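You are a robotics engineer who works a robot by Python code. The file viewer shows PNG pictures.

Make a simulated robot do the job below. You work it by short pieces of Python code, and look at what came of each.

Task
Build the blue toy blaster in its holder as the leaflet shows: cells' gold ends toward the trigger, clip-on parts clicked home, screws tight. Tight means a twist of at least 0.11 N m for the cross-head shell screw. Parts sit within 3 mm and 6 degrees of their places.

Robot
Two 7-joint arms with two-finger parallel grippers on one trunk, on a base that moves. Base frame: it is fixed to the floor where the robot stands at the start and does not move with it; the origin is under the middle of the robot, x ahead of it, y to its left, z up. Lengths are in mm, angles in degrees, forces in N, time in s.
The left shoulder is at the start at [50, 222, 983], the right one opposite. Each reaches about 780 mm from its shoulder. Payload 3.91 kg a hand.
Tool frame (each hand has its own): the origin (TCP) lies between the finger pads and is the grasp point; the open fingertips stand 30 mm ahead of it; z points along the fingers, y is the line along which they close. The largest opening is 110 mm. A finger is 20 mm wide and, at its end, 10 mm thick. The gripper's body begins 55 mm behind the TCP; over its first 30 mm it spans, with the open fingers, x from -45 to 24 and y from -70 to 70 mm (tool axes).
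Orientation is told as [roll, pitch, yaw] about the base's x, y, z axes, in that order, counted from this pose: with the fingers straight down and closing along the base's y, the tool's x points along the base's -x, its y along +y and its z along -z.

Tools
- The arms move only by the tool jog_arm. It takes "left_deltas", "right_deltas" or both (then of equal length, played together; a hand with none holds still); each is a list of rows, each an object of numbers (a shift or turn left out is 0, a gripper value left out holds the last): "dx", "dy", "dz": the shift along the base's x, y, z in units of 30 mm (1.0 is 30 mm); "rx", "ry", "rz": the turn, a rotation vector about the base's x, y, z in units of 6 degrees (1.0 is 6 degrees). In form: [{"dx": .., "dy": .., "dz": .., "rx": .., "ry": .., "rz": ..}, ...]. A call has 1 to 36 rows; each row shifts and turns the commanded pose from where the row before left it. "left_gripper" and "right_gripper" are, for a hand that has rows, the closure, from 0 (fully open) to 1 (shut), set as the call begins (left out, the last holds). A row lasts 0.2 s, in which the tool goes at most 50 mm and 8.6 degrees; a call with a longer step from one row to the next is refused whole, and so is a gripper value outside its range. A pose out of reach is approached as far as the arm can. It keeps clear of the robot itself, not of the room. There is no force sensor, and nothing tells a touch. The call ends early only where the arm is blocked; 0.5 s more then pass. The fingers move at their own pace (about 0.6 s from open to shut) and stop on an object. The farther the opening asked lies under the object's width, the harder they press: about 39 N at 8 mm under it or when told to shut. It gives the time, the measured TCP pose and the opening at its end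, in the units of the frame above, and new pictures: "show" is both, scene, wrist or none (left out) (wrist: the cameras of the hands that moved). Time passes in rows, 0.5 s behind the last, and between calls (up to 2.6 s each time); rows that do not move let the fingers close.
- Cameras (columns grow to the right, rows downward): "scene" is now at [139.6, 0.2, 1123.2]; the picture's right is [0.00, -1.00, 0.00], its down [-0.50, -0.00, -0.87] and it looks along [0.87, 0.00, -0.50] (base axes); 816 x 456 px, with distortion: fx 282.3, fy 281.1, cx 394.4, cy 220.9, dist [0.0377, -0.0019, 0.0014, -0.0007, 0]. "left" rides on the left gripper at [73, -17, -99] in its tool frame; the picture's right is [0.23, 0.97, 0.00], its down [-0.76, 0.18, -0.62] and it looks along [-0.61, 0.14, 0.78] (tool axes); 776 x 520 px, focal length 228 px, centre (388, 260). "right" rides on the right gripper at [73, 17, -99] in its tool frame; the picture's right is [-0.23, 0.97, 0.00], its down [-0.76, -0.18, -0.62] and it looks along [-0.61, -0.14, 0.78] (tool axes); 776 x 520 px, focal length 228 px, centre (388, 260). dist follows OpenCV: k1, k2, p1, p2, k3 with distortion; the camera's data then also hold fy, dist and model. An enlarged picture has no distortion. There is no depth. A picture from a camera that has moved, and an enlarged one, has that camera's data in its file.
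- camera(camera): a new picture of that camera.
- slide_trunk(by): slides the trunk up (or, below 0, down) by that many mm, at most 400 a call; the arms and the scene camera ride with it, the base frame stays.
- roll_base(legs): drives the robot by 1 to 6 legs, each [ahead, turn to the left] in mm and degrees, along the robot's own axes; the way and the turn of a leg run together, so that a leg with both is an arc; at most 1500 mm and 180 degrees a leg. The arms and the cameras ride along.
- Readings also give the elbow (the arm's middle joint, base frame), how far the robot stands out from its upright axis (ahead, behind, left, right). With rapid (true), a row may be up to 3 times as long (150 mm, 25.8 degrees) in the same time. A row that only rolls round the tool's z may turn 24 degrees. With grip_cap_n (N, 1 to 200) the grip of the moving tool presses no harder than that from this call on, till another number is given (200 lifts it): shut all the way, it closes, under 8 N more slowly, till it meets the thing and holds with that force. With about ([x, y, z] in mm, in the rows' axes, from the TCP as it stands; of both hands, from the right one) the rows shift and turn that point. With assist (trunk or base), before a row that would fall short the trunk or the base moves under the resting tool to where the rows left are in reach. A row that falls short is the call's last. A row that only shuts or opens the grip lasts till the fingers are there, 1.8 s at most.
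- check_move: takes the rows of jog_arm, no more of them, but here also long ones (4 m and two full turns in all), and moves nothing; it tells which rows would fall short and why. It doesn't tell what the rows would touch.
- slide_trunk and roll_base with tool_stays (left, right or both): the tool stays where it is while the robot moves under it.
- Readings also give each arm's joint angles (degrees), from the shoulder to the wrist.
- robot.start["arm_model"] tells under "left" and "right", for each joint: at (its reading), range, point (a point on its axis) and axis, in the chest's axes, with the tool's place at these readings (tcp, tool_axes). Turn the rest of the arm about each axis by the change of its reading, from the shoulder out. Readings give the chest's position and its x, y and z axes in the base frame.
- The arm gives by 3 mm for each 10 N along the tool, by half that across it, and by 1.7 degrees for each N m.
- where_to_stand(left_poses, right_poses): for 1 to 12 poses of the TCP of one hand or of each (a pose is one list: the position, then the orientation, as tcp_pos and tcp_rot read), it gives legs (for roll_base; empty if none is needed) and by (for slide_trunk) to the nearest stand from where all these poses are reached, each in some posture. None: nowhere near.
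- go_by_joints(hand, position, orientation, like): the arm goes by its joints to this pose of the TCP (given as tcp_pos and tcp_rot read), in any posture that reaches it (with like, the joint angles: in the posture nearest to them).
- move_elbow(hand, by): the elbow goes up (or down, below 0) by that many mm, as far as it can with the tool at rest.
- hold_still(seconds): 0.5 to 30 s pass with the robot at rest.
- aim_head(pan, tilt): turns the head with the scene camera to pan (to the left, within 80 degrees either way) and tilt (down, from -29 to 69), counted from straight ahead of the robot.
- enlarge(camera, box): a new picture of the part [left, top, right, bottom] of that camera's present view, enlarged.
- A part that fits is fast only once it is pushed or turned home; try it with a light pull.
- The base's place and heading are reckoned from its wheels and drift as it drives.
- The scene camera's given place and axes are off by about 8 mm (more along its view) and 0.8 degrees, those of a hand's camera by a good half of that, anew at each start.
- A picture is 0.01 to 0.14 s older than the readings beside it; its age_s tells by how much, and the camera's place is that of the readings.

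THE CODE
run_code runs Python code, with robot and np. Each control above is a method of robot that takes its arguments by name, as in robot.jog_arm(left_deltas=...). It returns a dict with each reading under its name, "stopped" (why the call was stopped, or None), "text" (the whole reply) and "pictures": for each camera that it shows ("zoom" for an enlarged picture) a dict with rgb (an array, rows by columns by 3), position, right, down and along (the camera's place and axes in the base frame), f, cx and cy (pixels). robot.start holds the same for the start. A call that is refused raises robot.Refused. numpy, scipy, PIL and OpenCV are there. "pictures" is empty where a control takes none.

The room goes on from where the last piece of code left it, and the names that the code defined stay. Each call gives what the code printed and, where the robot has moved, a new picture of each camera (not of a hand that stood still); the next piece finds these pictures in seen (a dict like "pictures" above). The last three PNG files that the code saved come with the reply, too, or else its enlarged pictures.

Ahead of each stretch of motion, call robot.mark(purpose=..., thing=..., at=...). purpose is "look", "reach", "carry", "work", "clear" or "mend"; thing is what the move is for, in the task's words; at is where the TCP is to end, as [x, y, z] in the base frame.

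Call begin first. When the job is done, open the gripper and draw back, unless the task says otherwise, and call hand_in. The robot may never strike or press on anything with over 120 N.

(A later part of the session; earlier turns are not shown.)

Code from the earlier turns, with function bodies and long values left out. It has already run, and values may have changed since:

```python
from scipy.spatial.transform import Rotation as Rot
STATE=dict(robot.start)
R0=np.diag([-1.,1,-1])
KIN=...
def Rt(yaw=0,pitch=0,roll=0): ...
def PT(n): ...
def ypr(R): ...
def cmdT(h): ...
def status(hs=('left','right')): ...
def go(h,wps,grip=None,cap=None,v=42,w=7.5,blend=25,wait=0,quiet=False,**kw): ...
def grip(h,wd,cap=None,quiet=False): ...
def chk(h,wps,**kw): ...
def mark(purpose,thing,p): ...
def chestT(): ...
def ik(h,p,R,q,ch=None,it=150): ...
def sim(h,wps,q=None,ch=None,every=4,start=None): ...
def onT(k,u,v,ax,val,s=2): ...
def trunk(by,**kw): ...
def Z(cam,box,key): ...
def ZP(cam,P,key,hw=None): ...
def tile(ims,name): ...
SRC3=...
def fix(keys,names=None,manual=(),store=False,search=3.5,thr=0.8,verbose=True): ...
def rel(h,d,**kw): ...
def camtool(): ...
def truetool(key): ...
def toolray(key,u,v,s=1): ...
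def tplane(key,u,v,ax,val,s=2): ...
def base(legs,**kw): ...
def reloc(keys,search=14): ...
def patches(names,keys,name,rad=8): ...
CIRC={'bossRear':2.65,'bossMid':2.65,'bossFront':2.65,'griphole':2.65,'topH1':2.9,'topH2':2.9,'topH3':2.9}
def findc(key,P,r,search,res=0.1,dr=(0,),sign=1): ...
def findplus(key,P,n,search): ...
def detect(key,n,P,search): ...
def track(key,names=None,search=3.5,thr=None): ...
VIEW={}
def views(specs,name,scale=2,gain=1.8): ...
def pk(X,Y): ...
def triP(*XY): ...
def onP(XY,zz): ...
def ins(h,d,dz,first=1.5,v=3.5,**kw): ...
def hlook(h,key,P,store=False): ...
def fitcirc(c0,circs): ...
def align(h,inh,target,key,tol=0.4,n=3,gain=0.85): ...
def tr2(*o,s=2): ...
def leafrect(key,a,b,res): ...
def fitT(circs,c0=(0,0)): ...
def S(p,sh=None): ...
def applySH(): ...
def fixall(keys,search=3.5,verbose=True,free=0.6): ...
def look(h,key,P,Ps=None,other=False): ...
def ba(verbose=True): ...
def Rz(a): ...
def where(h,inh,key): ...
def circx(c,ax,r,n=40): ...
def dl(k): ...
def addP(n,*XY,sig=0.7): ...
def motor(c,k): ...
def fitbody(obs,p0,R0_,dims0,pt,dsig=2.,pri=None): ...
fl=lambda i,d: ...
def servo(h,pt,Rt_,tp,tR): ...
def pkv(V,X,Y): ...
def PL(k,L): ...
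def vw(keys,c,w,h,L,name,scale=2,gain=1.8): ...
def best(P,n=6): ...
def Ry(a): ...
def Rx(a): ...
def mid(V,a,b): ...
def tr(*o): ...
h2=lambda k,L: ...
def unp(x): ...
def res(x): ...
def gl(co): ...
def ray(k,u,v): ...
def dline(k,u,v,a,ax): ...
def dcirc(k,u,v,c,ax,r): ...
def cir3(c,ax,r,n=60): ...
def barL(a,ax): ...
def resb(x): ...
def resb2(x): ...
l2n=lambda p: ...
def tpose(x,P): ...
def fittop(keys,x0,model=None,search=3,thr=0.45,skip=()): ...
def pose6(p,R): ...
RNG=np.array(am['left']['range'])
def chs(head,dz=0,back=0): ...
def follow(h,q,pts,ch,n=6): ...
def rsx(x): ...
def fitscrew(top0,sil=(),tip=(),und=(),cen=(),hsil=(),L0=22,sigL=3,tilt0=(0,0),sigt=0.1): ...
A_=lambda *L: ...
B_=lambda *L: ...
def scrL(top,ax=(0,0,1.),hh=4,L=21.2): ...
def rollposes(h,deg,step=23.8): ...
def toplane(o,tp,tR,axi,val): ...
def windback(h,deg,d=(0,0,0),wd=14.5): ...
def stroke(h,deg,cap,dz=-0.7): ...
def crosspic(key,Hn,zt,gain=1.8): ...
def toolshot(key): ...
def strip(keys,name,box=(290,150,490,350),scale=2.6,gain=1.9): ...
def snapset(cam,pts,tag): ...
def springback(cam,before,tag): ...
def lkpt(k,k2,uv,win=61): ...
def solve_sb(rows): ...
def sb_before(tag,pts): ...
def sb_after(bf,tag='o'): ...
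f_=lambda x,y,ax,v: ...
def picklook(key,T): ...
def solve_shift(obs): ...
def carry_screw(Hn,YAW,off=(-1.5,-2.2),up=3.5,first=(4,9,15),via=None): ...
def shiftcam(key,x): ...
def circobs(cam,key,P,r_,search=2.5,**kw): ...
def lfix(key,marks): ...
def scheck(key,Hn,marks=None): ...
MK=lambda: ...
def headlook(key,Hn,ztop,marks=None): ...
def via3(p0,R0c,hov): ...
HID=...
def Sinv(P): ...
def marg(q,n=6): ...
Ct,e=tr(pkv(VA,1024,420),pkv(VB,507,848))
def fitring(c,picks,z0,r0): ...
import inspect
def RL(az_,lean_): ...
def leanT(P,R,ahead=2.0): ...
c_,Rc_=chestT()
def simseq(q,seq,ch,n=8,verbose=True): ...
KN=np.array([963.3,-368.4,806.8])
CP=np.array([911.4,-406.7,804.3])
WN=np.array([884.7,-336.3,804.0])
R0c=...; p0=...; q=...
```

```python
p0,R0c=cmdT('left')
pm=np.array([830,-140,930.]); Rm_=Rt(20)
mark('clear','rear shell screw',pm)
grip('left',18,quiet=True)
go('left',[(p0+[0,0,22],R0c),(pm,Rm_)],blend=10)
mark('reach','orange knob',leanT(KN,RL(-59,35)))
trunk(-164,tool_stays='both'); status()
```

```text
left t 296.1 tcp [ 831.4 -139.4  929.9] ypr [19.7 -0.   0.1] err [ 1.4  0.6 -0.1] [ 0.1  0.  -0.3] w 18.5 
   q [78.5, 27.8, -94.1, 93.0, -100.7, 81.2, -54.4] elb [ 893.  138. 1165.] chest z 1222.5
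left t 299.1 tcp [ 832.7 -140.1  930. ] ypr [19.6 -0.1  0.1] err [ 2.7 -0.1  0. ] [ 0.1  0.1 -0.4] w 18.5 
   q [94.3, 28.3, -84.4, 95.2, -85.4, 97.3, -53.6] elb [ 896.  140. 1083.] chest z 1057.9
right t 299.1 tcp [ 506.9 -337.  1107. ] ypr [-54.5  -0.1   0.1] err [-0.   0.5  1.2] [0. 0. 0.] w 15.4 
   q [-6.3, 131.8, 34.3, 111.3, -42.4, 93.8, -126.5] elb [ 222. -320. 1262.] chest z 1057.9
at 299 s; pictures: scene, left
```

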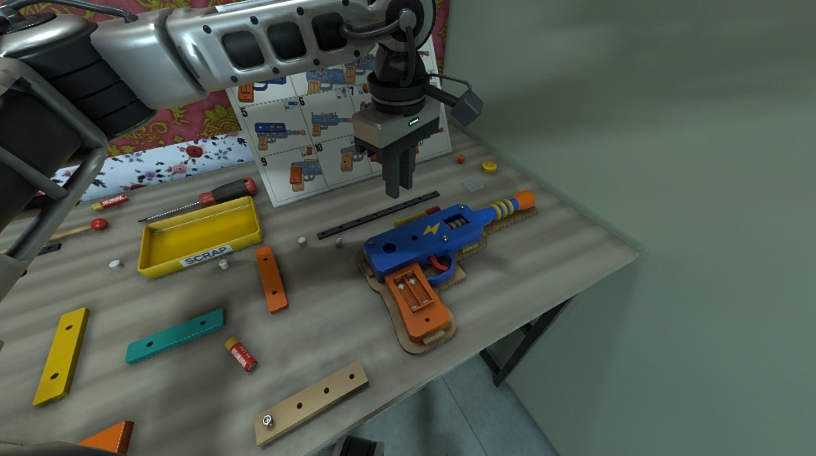

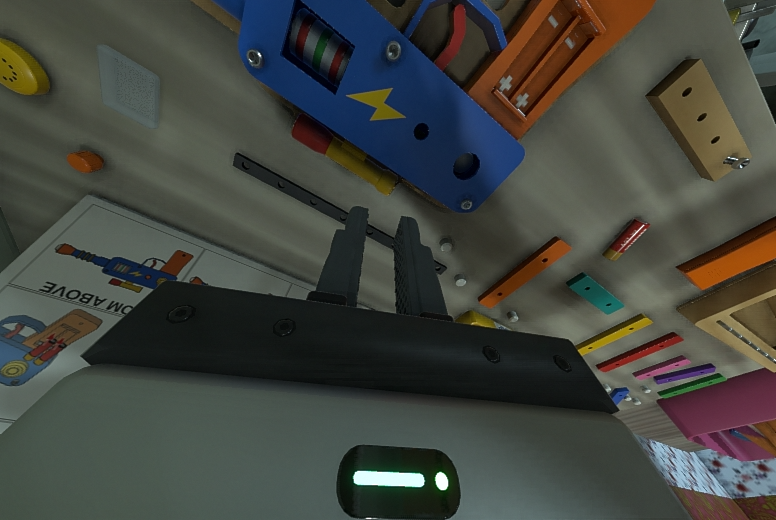

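```python
print(HID, CIRC)
Z('left',[150,0,776,340],'m1w'); ZP('scene',[PT('bossRear'),PT('bossFront'),PT('griphole'),PT('strip8'),PT('strip1'),PT('ohole')],'m1sw')
ZP('right',[PT('bossRear'),PT('bossFront'),PT('griphole')],'m1ow')
fixall(['m1w','m1sw','m1ow'])
box=[[760,-240,842.4],[802,-195,842.4],[760,-195,842.4],[802,-240,842.4]]
for cam,k in (('left','m1'),('scene','m1s'),('right','m1o')):
    ZP(cam,box,k+'W'); ZP(cam,[[770,-150,842.4],[795,-80,842.4],[770,-80,842.4],[795,-150,842.4]],k+'H')
def rect(c,a,b,yaw=0): 
    return np.array([np.asarray(c,float)+Rz(yaw)@[i*a/2,j*b/2,0] for i,j in((1,1),(1,-1),(-1,-1),(-1,1),(1,1))])
L=[S(rect([781,-216.6,842.4],26.5,34.5))]
vw(['m1W','m1sW','m1oW'],S([781,-216.6,842.4]),60,45,L,'w.png'); VA=dict(VIEW)
L=[cir3(S([781.8,-138.8,842.4]),[0,0,1],5.2),cir3(S([781.7,-94.6,842.4]),[0,0,1],10)]
vw(['m1H','m1sH','m1oH'],S([781.8,-114,842.4]),80,50,L,'h.png'); VB=dict(VIEW)
print(VA)
```

```text
{'tH2', 'bossMid', 'topH1', 'bossRear', 'tH1', 'tH3', 'topH2', 'topH3', 'bossFront'} {'bossRear': 2.75, 'bossMid': 2.65, 'bossFront': 2.65, 'griphole': 2.8499999999999996, 'topH1': 2.9, 'topH2': 2.8499999999999996, 'topH3': 2.9, 'strip1': 3.3, 'strip2': 3.3, 'strip3': 3.4, 'strip7': 3.4, 'strip8': 3.3499999999999996, 'stB1': 3.4499999999999997, 'stB2': 3.5, 'stB5': 3.3999999999999995, 'ohole': 3.3, 'ohole2': 3.3, 'teal': 3.3, 'teal2': 3.3, 'yel1': 3.3499999999999996, 'yel2': 3.3499999999999996, 'tH1': 2.9, 'tH2': 2.87, 'tH3': 2.9, 'tCap': 10.033333333333333}
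shell [-0.42 -0.2  -0.15]
  m1w {'ohole': 0.15, 'ohole2': 0.24, 'teal': 0.08, 'teal2': 0.34, 'tCap': 0.03, 'plusL': 0.03, 'plusR': 0.05}
  m1sw {'strip1': 0.22, 'strip2': 0.1, 'strip3': 0.27, 'strip7': 0.16, 'strip8': 0.12, 'ohole': 0.14, 'ohole2': 0.07, 'tCap': 0.03, 'plusL': 0.08, 'plusR': 0.04}
  m1ow {'strip1': 0.18, 'strip2': 0.09, 'strip3': 0.09, 'strip7': 0.06, 'tCap': 0.08, 'plusR': 0.04}
{'m1W': (0, 120, 358, 137, 2), 'm1sW': (120, 120, 377, 202, 2), 'm1oW': (240, 120, 355, 240, 2)}
at 299 s; pictures: w.png, h.png
```

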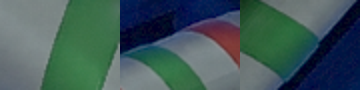

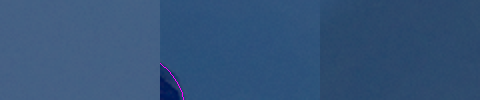

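```python
L=[S(rect([781,-216.6,842.4],26.5,34.5))]
vw(['m1W','m1sW','m1oW'],S([781,-216.6,842.4]),420,380,L,'w.png',scale=1.5); VA=dict(VIEW)
L=[cir3(S([781.8,-138.8,842.4]),[0,0,1],5.2),cir3(S([781.7,-94.6,842.4]),[0,0,1],10)]
vw(['m1H','m1sH','m1oH'],S([781.8,-114,842.4]),500,400,L,'h.png',scale=1.3); VB=dict(VIEW)
print(VA)
for k in('m1H','m1sH','m1oH'): print(k,findc(k,S([781.8,-138.8,842.4]),5.2,2,dr=np.arange(-.6,.7,.1)),findc(k,S([781.7,-94.6,842.4]),10,2,dr=np.arange(-.6,.7,.1)))
```

```text
{'m1W': (0, 630, 178, 0, 1.5), 'm1sW': (630, 630, 197, 35, 1.5), 'm1oW': (1260, 630, 175, 73, 1.5)}
m1H (0.6668140888214111, np.float64(-0.1), np.float64(0.1), np.float64(5.2)) (0.5075762271881104, np.float64(-0.1), np.float64(-0.7000000000000001), np.float64(9.6))
m1sH (0.6628032922744751, np.float64(0.1), np.float64(0.1), np.float64(5.5)) (0.5533168315887451, np.float64(0.1), np.float64(-0.1), np.float64(10.1))
m1oH (0.6264119744300842, np.float64(0.1), np.float64(0.2), np.float64(5.4)) (0.5283827185630798, np.float64(0.1), np.float64(0.0), np.float64(10.1))
at 299 s; pictures: w.png, h.png
```

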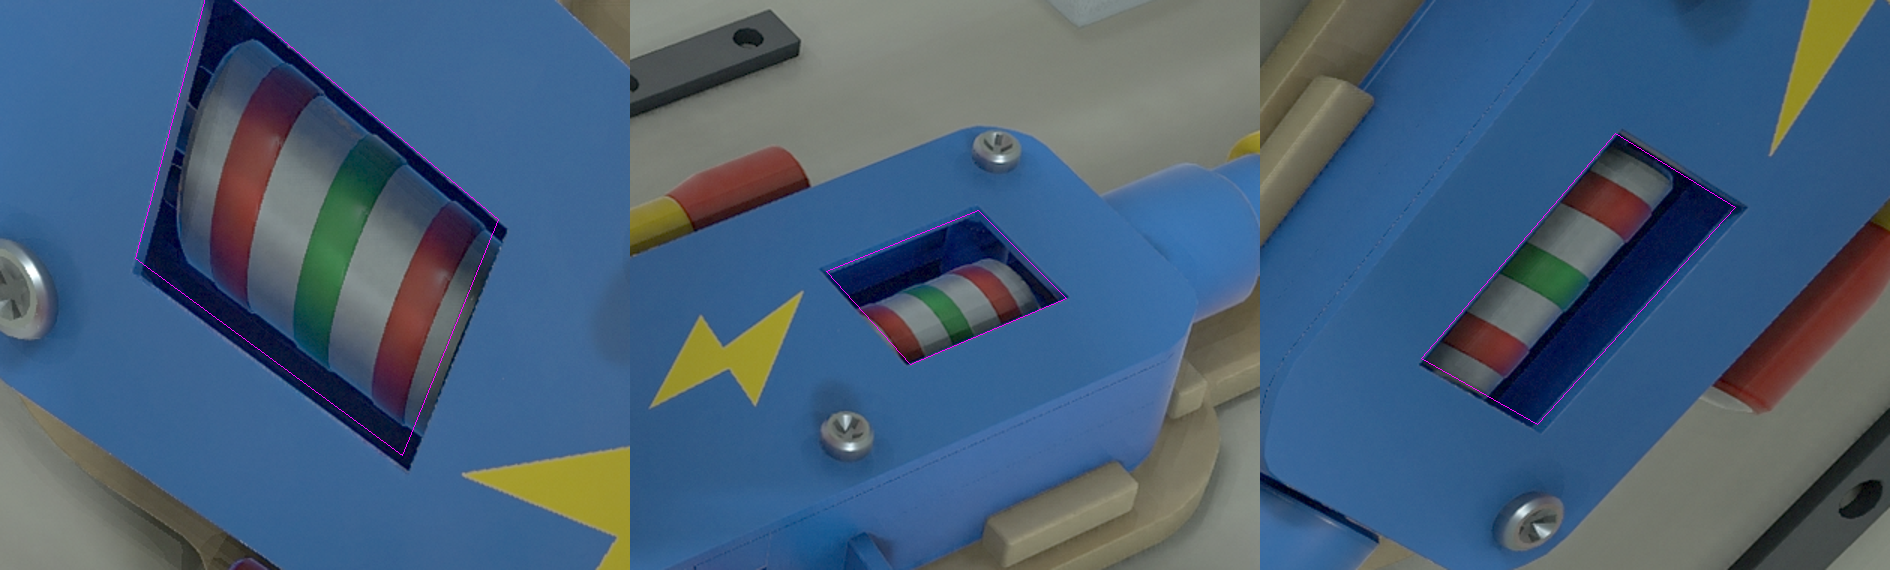

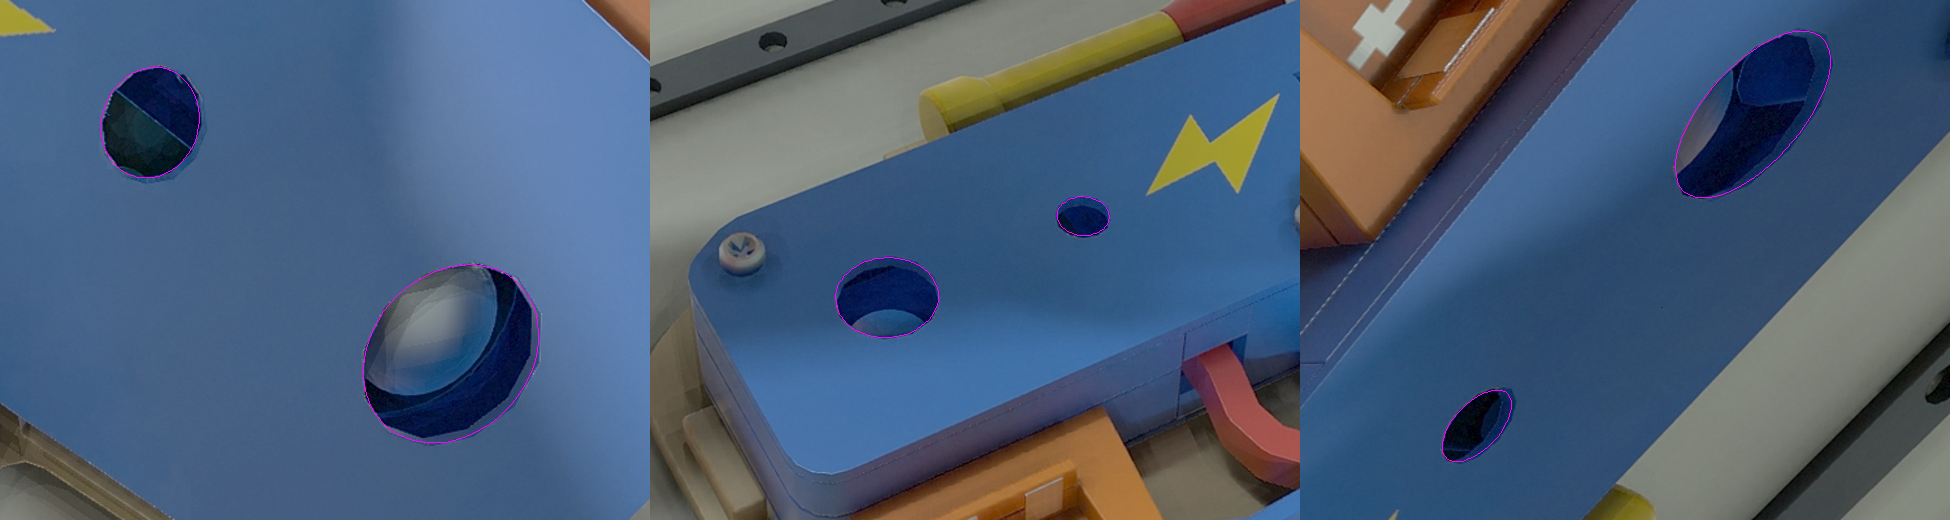

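```python
cs=[A_((820,270),(1747,208),(409,470)),A_((977,206),(1537,431),(133,270)),A_((1068,297),(1419,363)),A_((909,365),(1617,129),(506,229))]
WC=[]
for c in cs:
    P=tr(*c); 
    Q=np.array([Sinv(onT(k,u,v,2,842.4,1)) for k,u,v in c]); print(P,Q.round(2).tolist()); WC.append(Q.mean(0))
WC=np.array(WC); print(WC.round(2),WC.mean(0))
```

```text
(array([ 794.74, -198.67,  842.63]), array([0.1, 0.4, 0.4])) [[795.34, -198.56, 842.4], [795.76, -198.68, 842.4], [795.2, -198.06, 842.4]]
(array([ 794.84, -234.62,  842.04]), array([0.4, 0.3, 0.3])) [[795.6, -234.42, 842.4], [794.87, -234.56, 842.4], [795.39, -233.89, 842.4]]
(array([ 767.36, -234.6 ,  842.37]), array([0.1, 0.1])) [[768.1, -234.44, 842.4], [767.84, -234.4, 842.4]]
(array([ 767.28, -198.88,  842.15]), array([0.4, 0.3, 0.4])) [[767.85, -198.96, 842.4], [767.29, -198.85, 842.4], [767.98, -198.26, 842.4]]
[[ 795.43 -198.43  842.4 ]
 [ 795.29 -234.29  842.4 ]
 [ 767.97 -234.42  842.4 ]
 [ 767.71 -198.69  842.4 ]] [ 781.6  -216.46  842.4 ]
at 299 s; pictures: none, as the robot has not moved
```

```python
WH=np.array([781.6,-216.5,842.4]); KH=np.array([781.85,-138.7,842.4]); CH=np.array([781.8,-94.6,842.4])
U=np.array([0,0,1.])
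Rk=RL(-59,35); k0=leanT(KN,Rk); print(k0)
wps=[(k0+[-25,40,65],Rk),(k0+17*U,Rk)]
sim('left',wps); chk('left',wps)
```

```text
[ 957.63 -358.96  837.11]
0 [ 834. -147.  929.] [ 94.  28. -84.  94. -86.  96. -50.] e0.0 elb [ 895.  138. 1079.]
4 [ 863. -197.  921.] [ 91.  26. -83.  86. -91.  85. -29.] e0.0 elb [ 893.  129. 1067.]
8 [ 891. -247.  913.] [ 89.  23. -83.  79. -99.  75.  -5.] e0.0 elb [ 888.  112. 1055.]
12 [ 920. -297.  906.] [  87.   17.  -83.   71. -110.   67.   24.] e0.0 elb [ 874.   82. 1046.]
16 [ 958. -359.  854.] [  83.   -0.  -83.   39. -113.   56.   23.] e0.0 elb [ 823.   12. 1022.]
every row is in reach
at 299 s; pictures: scene
```

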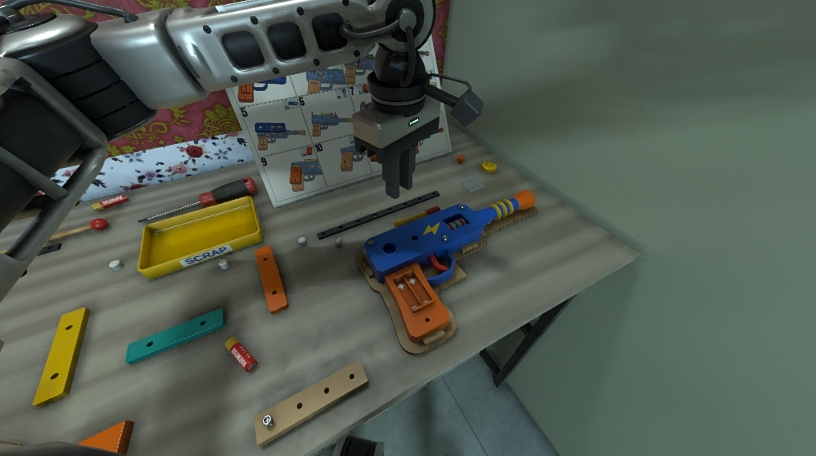

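```python
mark('reach','orange knob',k0)
go('left',wps,grip=27,wait=1)
Kt=np.array([963.3,-368.4,817.4])
tp,tR=look('left','n1',[Kt+[25,25,10],Kt-[25,25,17]],other=True)
L=[cir3(Kt,U,8.1),cir3(Kt-[0,0,11.6],U,8.1)]
vw(['n1','n1s','n1o'],Kt,500,420,L,'k.png',scale=1.3); VA=dict(VIEW)
```

```text
left t 302.9 tcp [ 958.2 -360.9  852.7] ypr [126.1  19.6 -29.4] err [ 0.5 -1.9 -1.4] [ 0.1  0.2 -0.1] w 27.5 
   q [82.0, -0.8, -82.1, 37.3, -113.4, 55.5, 21.9] elb [ 819.    9. 1021.] chest z 1057.9
shell [-0.44 -0.19 -0.14]
  n1w {}
  n1sw {'strip1': 0.09, 'strip2': 0.09, 'strip3': 0.2, 'strip7': 0.06, 'strip8': 0.05, 'ohole': 0.12, 'ohole2': 0.09, 'tCap': 0.06, 'plusL': 0.04, 'plusR': 0.03}
  n1ow {'strip1': 0.14, 'strip2': 0.17, 'strip3': 0.15, 'strip7': 0.12, 'tCap': 0.02, 'plusR': 0.09}
true tool [ 958.77 -359.56  852.96] [126.05  19.55 -29.44]
at 303 s; pictures: scene, left, k.png
```

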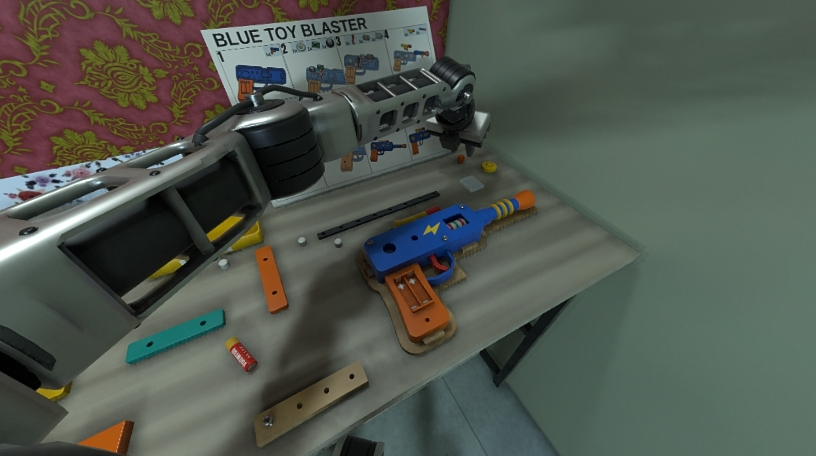

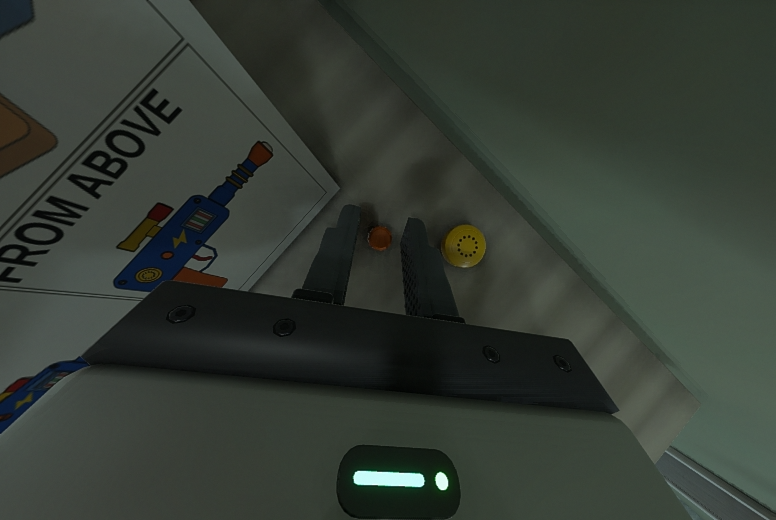

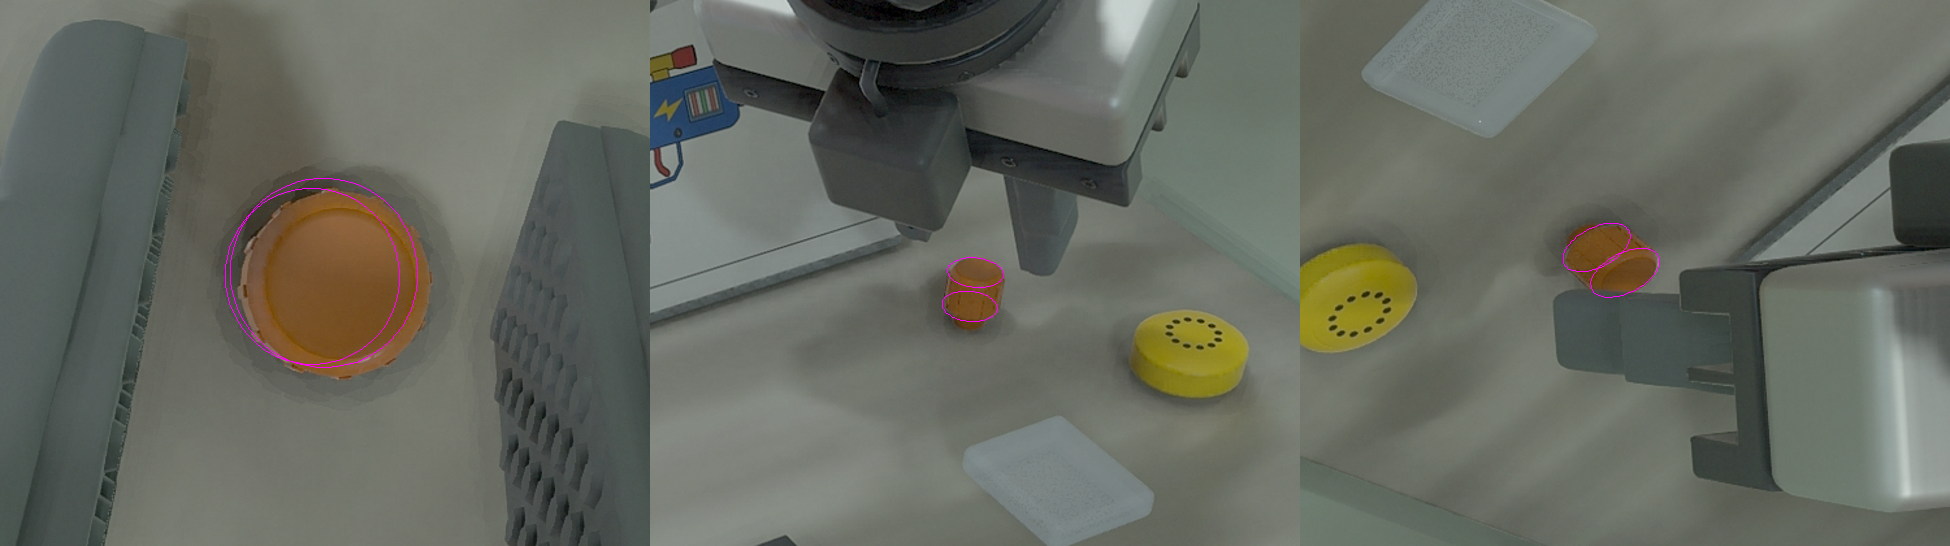

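```python
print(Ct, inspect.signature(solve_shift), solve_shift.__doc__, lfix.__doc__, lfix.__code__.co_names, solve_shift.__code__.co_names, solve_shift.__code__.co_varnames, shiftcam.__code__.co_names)
Z('left',[335,190,505,290],'n1b')
def fingers(tp,tR,w):
    L=[]
    for s_ in(1,-1):
        for y in(w/2,w/2+10):
            L.append(np.array([tp+tR@[x,s_*y,z] for x,z in((10,10),(10,30),(-10,30),(-10,10))]))
        for x in(10,-10): L.append(np.array([tp+tR@[x,s_*y,30] for y in(w/2,w/2+10)]))
    return L
L=[cir3(Kt,U,8.1),cir3([911.4,-406.7,814.0],U,7.3),cir3([911.4,-406.7,810.7],U,16.1)]+fingers(tp,tR,27)
vw(['n1b'],Kt+[-20,-15,0],800,480,L,'k2.png',scale=2); VB=dict(VIEW)
vw(['n1s','n1o'],Kt,300,260,L,'k.png',scale=3); VA=dict(VIEW)
```

```text
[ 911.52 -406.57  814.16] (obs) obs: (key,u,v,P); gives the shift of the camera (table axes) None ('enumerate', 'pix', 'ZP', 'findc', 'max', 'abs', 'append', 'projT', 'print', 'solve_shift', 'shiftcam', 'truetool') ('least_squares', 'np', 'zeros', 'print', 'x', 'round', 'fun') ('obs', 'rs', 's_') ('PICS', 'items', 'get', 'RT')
at 303 s; pictures: k2.png, k.png
```

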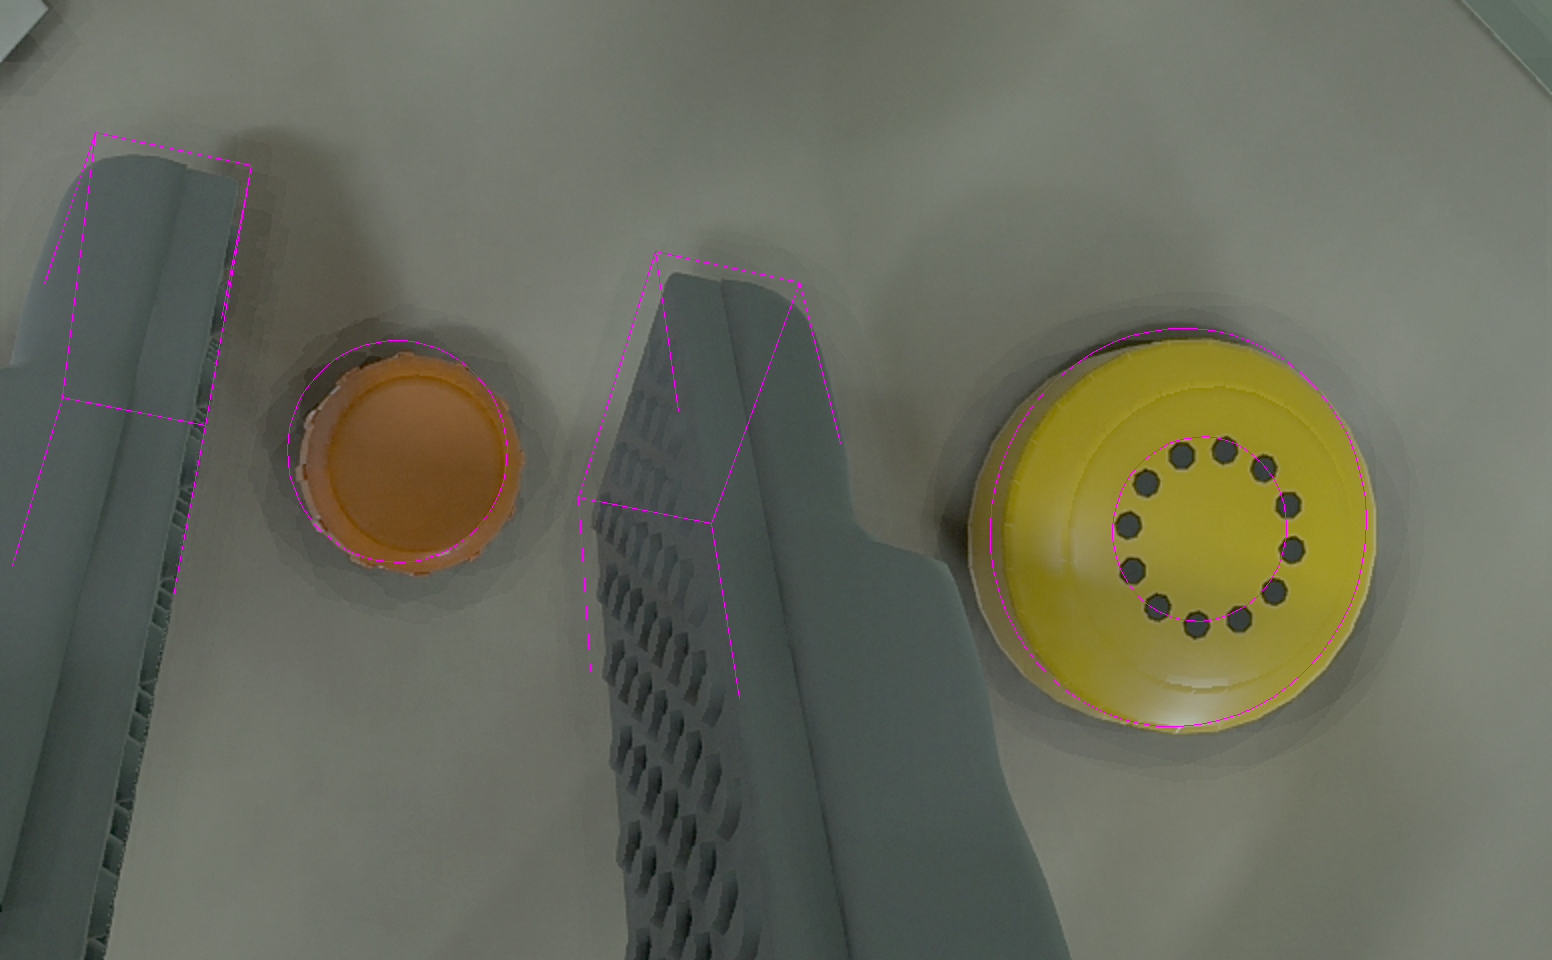

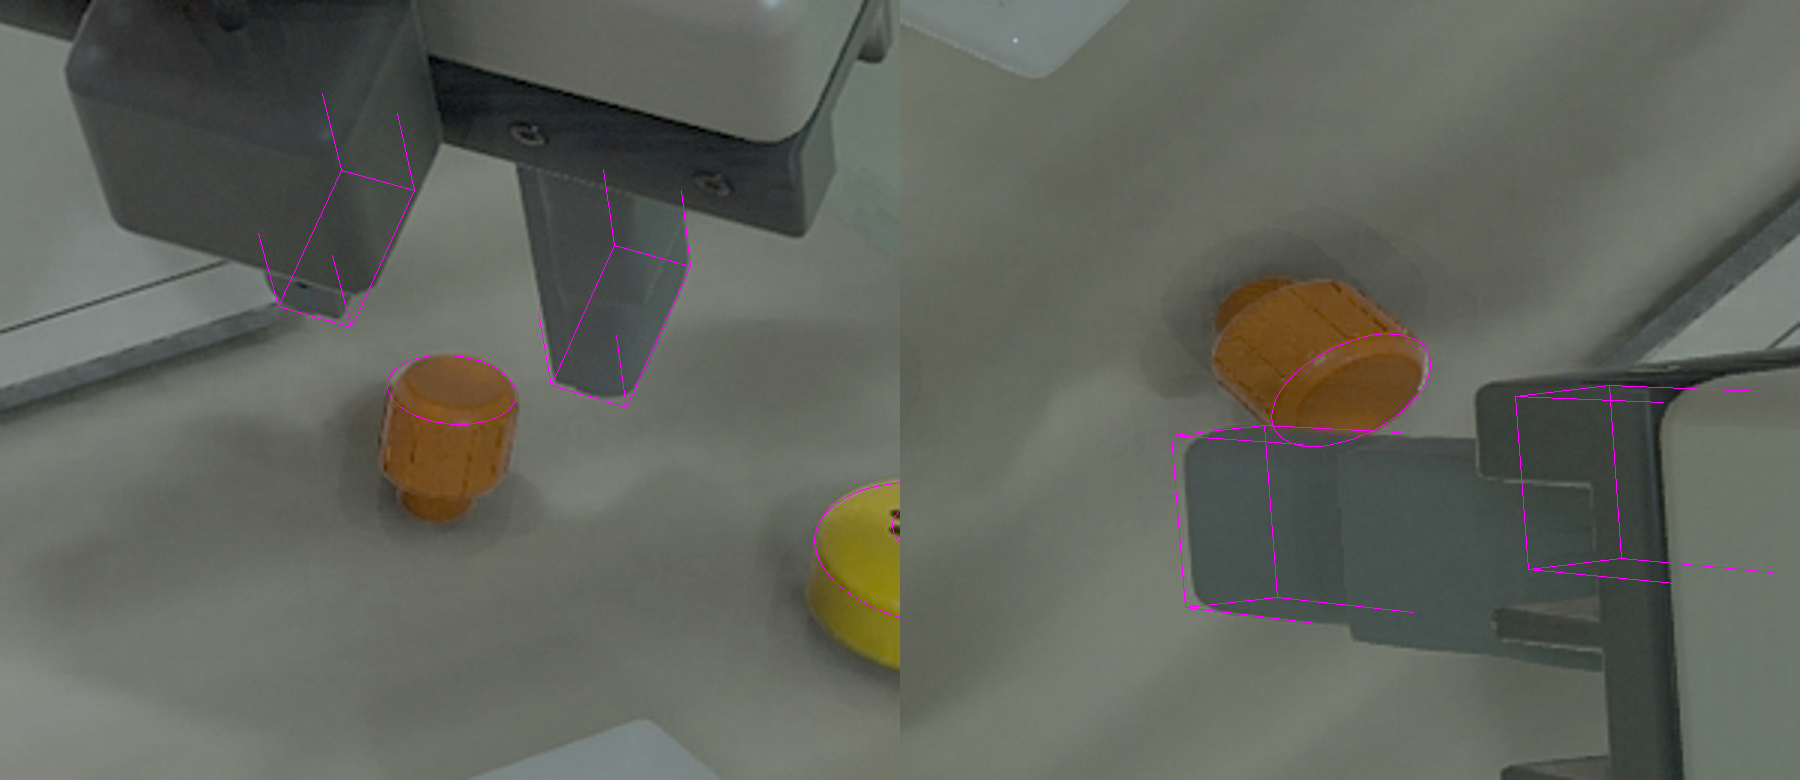

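```python
o1=pkv(VB,416,464); o2=pkv(VB,1210,537)
x_=solve_shift([(*o1,Kt),(*o2,Ct)]); shiftcam('n1',x_); tp,tR=truetool('n1'); print(tp, tp-cmdT('left')[0])
pg=servo('left',leanT(KN+[0,0,-0.3],Rk),Rk,tp,tR); print(pg[0],ypr(pg[1]))
```

```text
shift [1.47 0.38 0.85] res [-0.2 -1.   0.1  0.9]
[ 960.24 -359.18  853.81] [ 2.61 -0.23 -0.3 ]
[ 955.02 -358.73  837.12] [126.47  20.12 -29.46]
at 303 s; pictures: none, as the robot has not moved
```

```python
pg=(pg[0],Rk)
go('left',[(pg[0]+10*U,Rk),pg],v=12,blend=3,wait=1,quiet=True)
grip('left',0,cap=30)
tp,tR=look('left','n2',[Kt+[25,25,10],Kt-[25,25,17]],other=True)
L=[cir3(Kt,U,8.1),cir3(Kt-[0,0,11.6],U,8.1)]+fingers(tp,tR,16)
vw(['n2'],Kt,500,420,L,'k2.png',scale=1.6); VB=dict(VIEW)
vw(['n2s','n2o'],Kt,300,260,L,'k.png',scale=3); VA=dict(VIEW)
```

```text
left t 304.7 tcp [ 956.2 -360.2  835.4] ypr [126.   19.5 -29.5] err [ 1.2 -1.5 -1.7] [ 0.   0.2 -0.2] w 14.6 
   q [80.4, -0.9, -82.8, 37.3, -114.2, 53.8, 22.6] elb [ 820.    9. 1012.] chest z 1057.9
shell [-0.39 -0.17 -0.06]
  n2w {}
  n2sw {'strip1': 0.06, 'strip2': 0.11, 'strip3': 0.14, 'strip7': 0.11, 'strip8': 0.02, 'ohole': 0.14, 'ohole2': 0.1, 'tCap': 0.02, 'plusL': 0.11, 'plusR': 0.04}
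  n2ow {'strip1': 0.02, 'strip2': 0.24, 'strip3': 0.03, 'strip7': 0.1, 'tCap': 0.02, 'plusR': 0.09}
true tool [ 956.95 -359.03  836.65] [126.06  19.61 -29.53]
at 305 s; pictures: scene, left, k2.png, k.png
```

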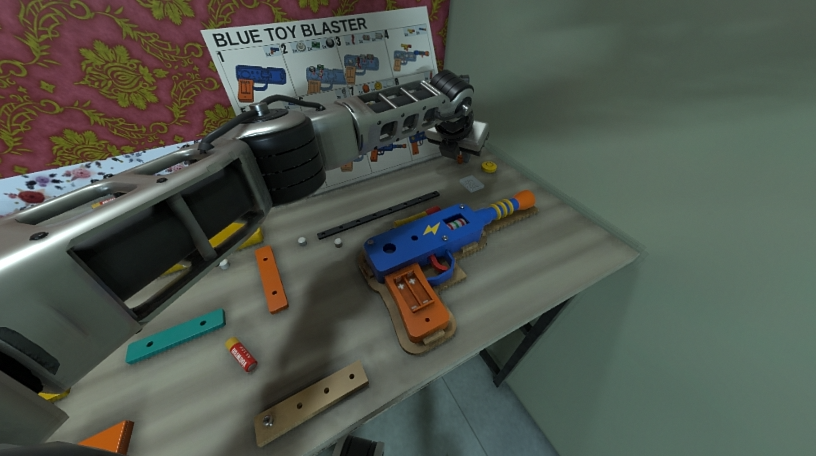

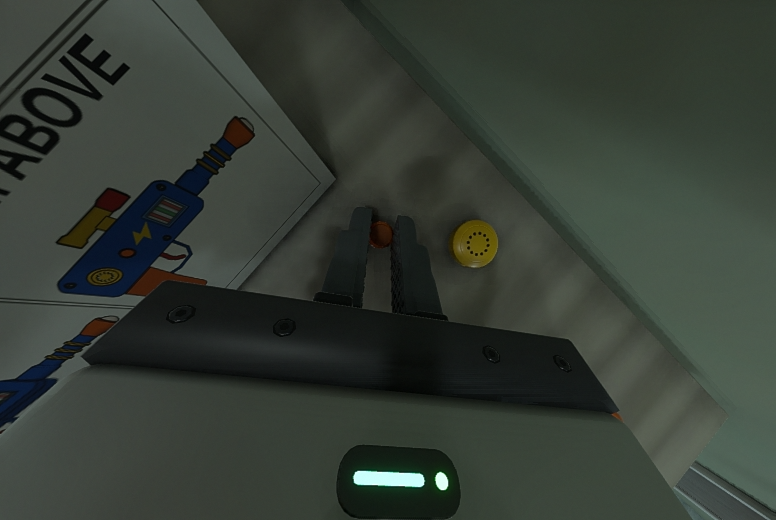

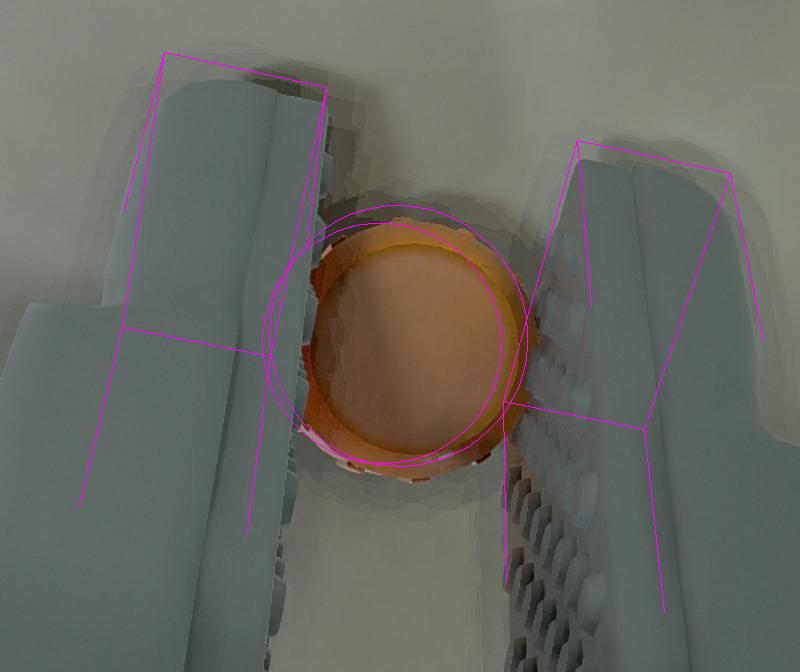

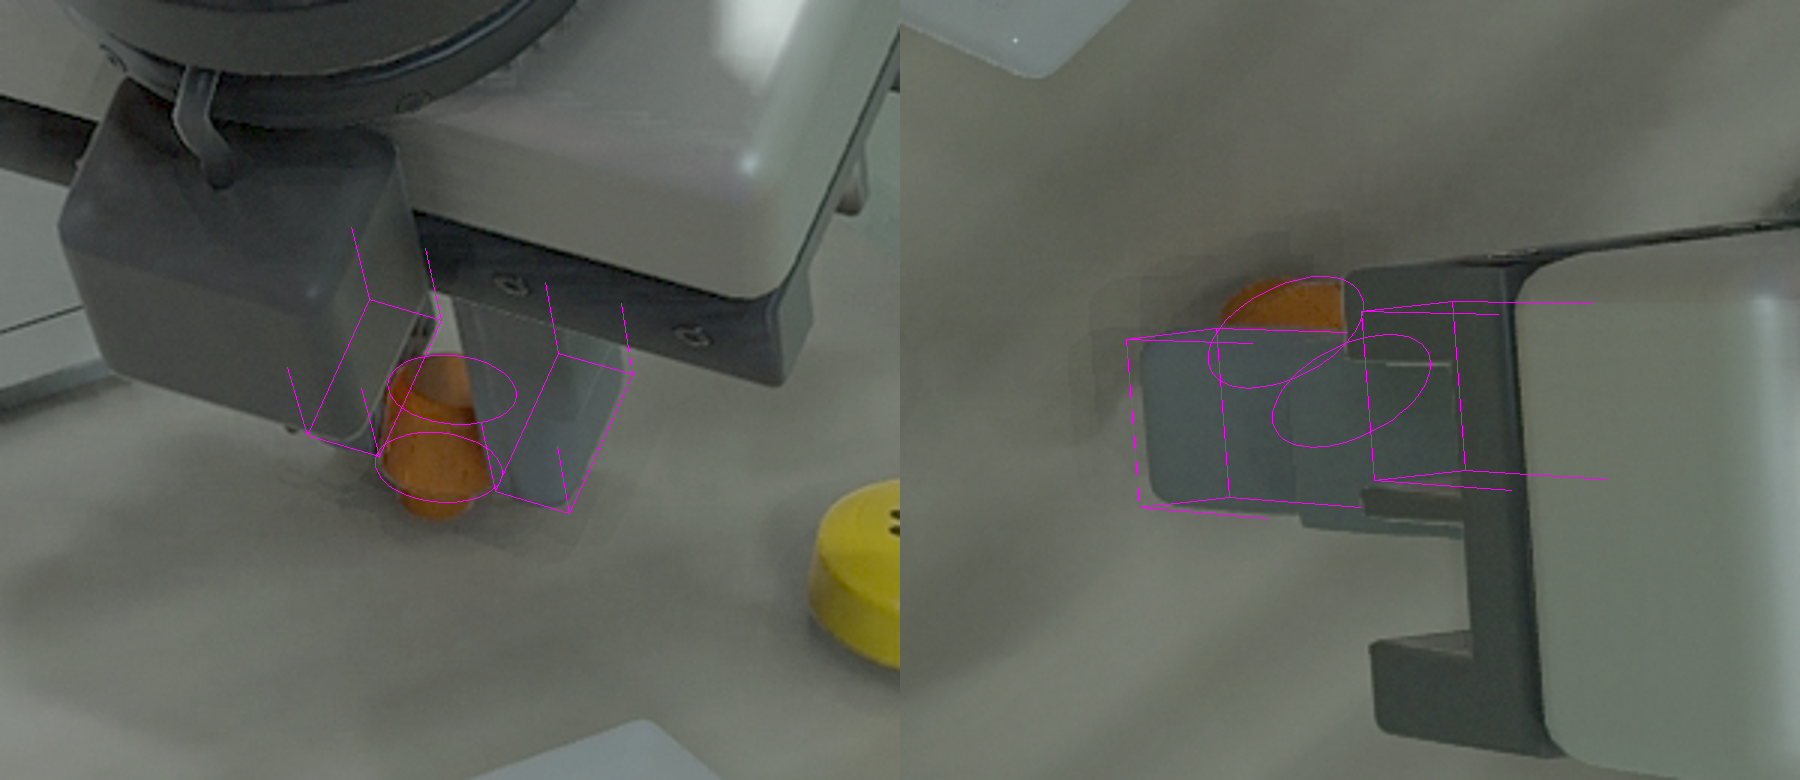

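```python
o1=pkv(VB,412,349); Pk=onT(*o1,2,817.4,1); kin=tR.T@(Pk-tp); upin=tR.T@U; print(Pk,kin,upin)
Rk2=RL(-130,35)
def partT(inh,P,R): return np.asarray(P,float)-R@inh
hov=partT(kin,S(KH)+[0,0,11.6+5.5+4],Rk2)-[1.5,1,0]
p0,R0c=cmdT('left')
wps=[(p0+[0,0,25],R0c),(p0+[-40,50,68],RL(-72,35)),(hov+[15,-20,16],RL(-122,35)),(hov,Rk2)]
print(hov); sim('left',wps,every=2); chk('left',wps)
```

```text
[ 962.27 -368.33  817.4 ] [-2.25  0.16 21.91] [ 0.57  0.   -0.82]
[ 786.99 -131.78  882.74]
0 [ 952. -355.  858.] [  82.    2.  -83.   43. -115.   57.   26.] e0.0 elb [ 829.   19. 1021.]
2 [ 916. -310.  901.] [  85.   16.  -81.   70. -111.   63.   23.] e0.0 elb [ 873.   81. 1033.]
4 [ 884. -266.  903.] [  83.   26.  -79.   85. -105.   63.   13.] e0.0 elb [ 892.  129. 1027.]
6 [ 853. -222.  902.] [ 81.  34. -78.  96. -97.  63.   0.] e0.0 elb [ 900.  170. 1020.]
8 [ 822. -179.  900.] [ 79.  41. -76. 104. -89.  64. -13.] e0.0 elb [ 903.  205. 1016.]
10 [ 792. -139.  888.] [ 76.  45. -75. 111. -83.  66. -27.] e0.0 elb [ 902.  231. 1008.]
11 [ 787. -132.  883.] [ 75.  46. -75. 111. -82.  66. -30.] e0.0 elb [ 901.  235. 1005.]
every row is in reach
at 305 s; pictures: scene
```

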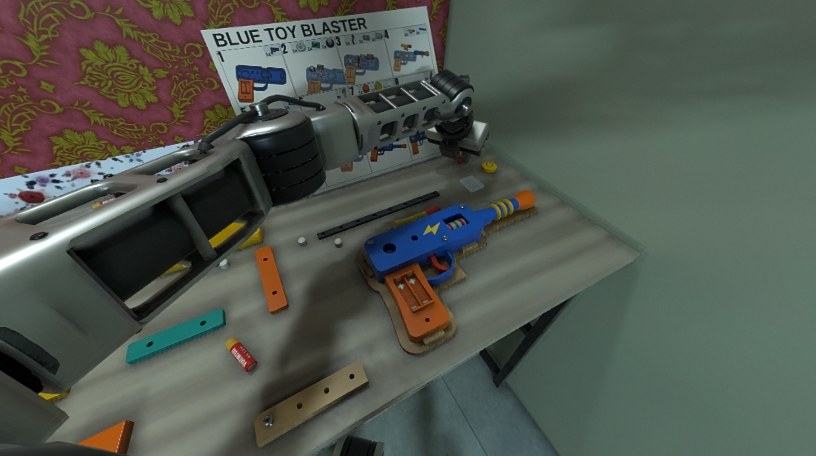

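```python
mark('carry','orange knob',hov-9.5*U)
go('left',wps,wait=1,blend=15)
def partlook(key,Hn,inh,lines,size=300,hw=28):
    H=S(Hn); tp,tR=look('left',key,[H+[hw,hw,20],H-[hw,hw,0],H+[-hw,hw,20],H+[hw,-hw,0]],other=True)
    top=tp+tR@inh; print('part ref - hole',(top-S(Hn)).round(2),'true-cmd',(tp-cmdT('left')[0]).round(2))
    return tp,tR,top
def knobL(top): return [cir3(top,U,6.3),cir3(top-[0,0,11.6],U,8.1),cir3(top-[0,0,17.1],U,4.6),cir3(S(KH),U,5.4)]
tp,tR,top=partlook('n3',KH,kin,None)
vw(['n3','n3s','n3o'],S(KH)+[0,0,10],300,300,knobL(top),'k.png',scale=2.2); VA=dict(VIEW)
```

```text
left t 307.6 tcp [ 788.4 -131.8  882.5] ypr [ 44.2 -24.  -26. ] err [ 1.4 -0.  -0.2] [ 0.  -0.3 -0.1] w 14.2 
   q [74.6, 46.3, -75.4, 111.1, -82.0, 66.2, -30.4] elb [ 901.  236. 1007.] chest z 1059.4
shell [-0.48 -0.35 -0.14]
  n3w {'griphole': 0.47, 'strip1': 0.01, 'plusL': 0.03, 'plusR': 0.21, 'minusL': 0.16, 'minusR': 0.05}
  n3sw {'strip1': 0.15, 'strip2': 0.24, 'strip7': 0.08, 'strip8': 0.1, 'ohole': 0.09, 'ohole2': 0.08, 'tCap': 0.1, 'plusL': 0.02, 'plusR': 0.06}
  n3ow {'strip1': 0.03, 'strip2': 0.15, 'strip3': 0.22, 'tCap': 0.18, 'plusR': 0.1}
true tool [ 788.78 -130.83  882.76] [ 44.22 -23.93 -25.98]
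part ref - hole [ 0.47  0.16 21.07] true-cmd [1.79 0.95 0.02]
at 308 s; pictures: scene, left, k.png
```

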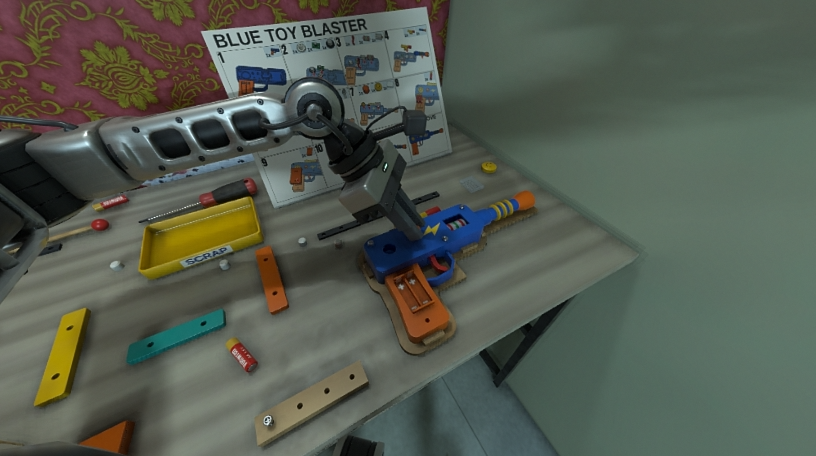

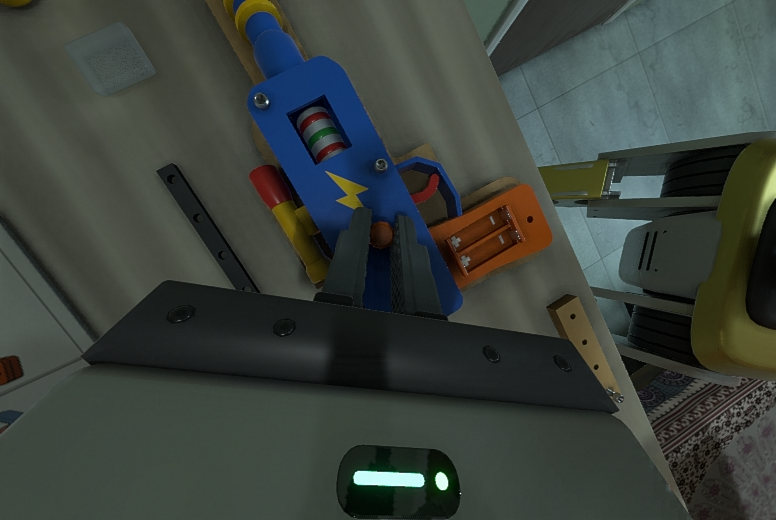

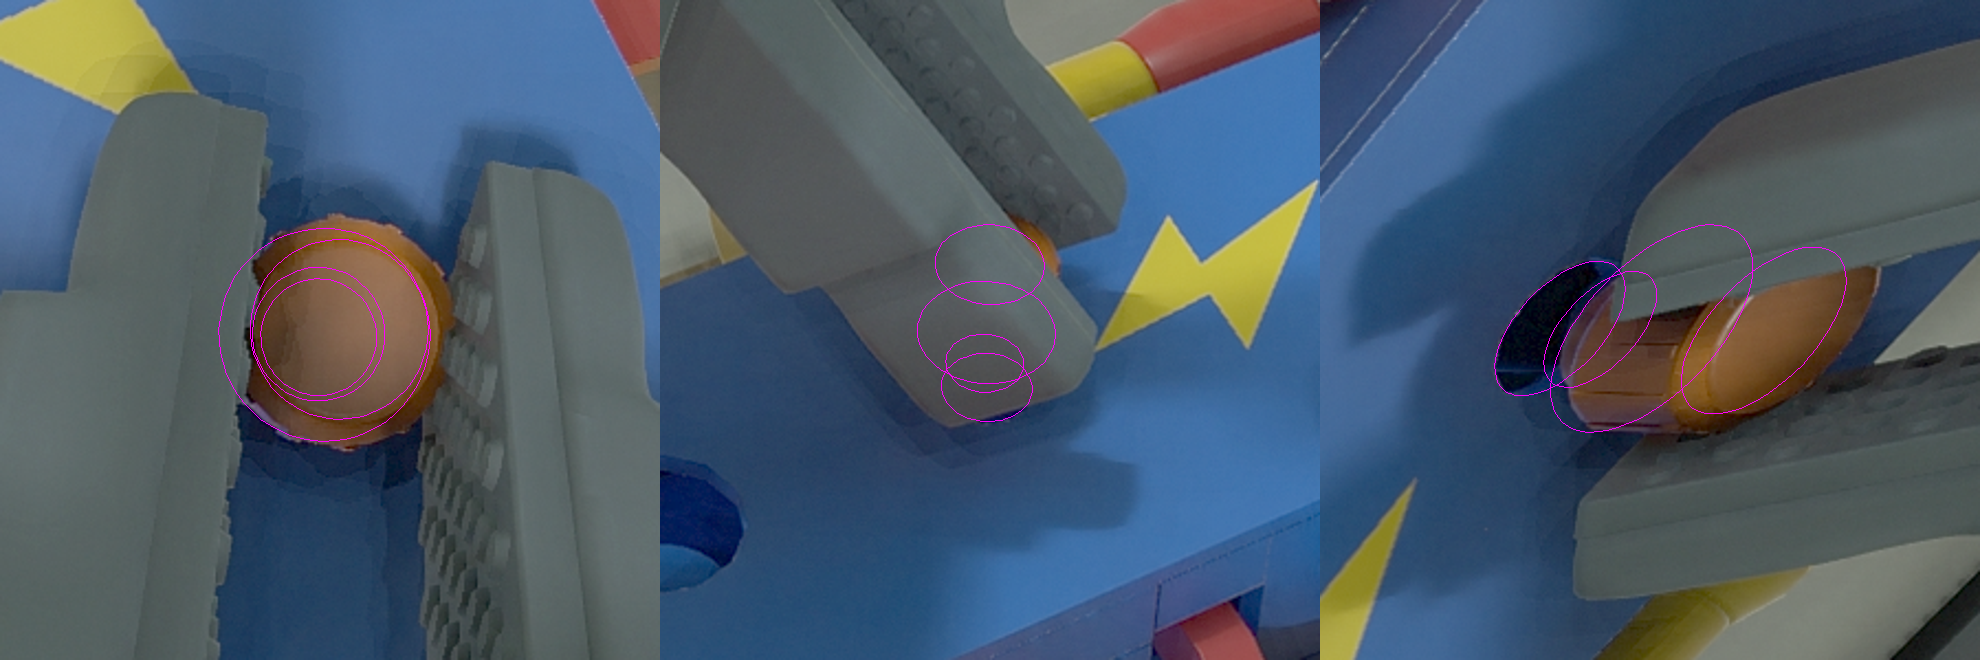

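```python
P,er=tr(*A_((343,329),(1791,322))); print(P,er,P-S(KH))
Lk=[cir3(P,U,6.3),cir3(P-[0,0,1.2],U,8.1),cir3(P-[0,0,11.6],U,8.1),cir3(P-[0,0,17.1],U,4.6),cir3(S(KH),U,5.4)]+fingers(tp,tR,16)
vw(['n3','n3s','n3o'],S(KH)+[0,0,10],300,300,Lk,'k.png',scale=2.2); VA=dict(VIEW)
print(tR.T@(P-tp))
```

```text
[ 781.74 -138.55  865.53] [0.4 0.4] [ 0.35  0.52 23.13]
[-1.24  0.48 20.12]
at 308 s; pictures: k.png
```

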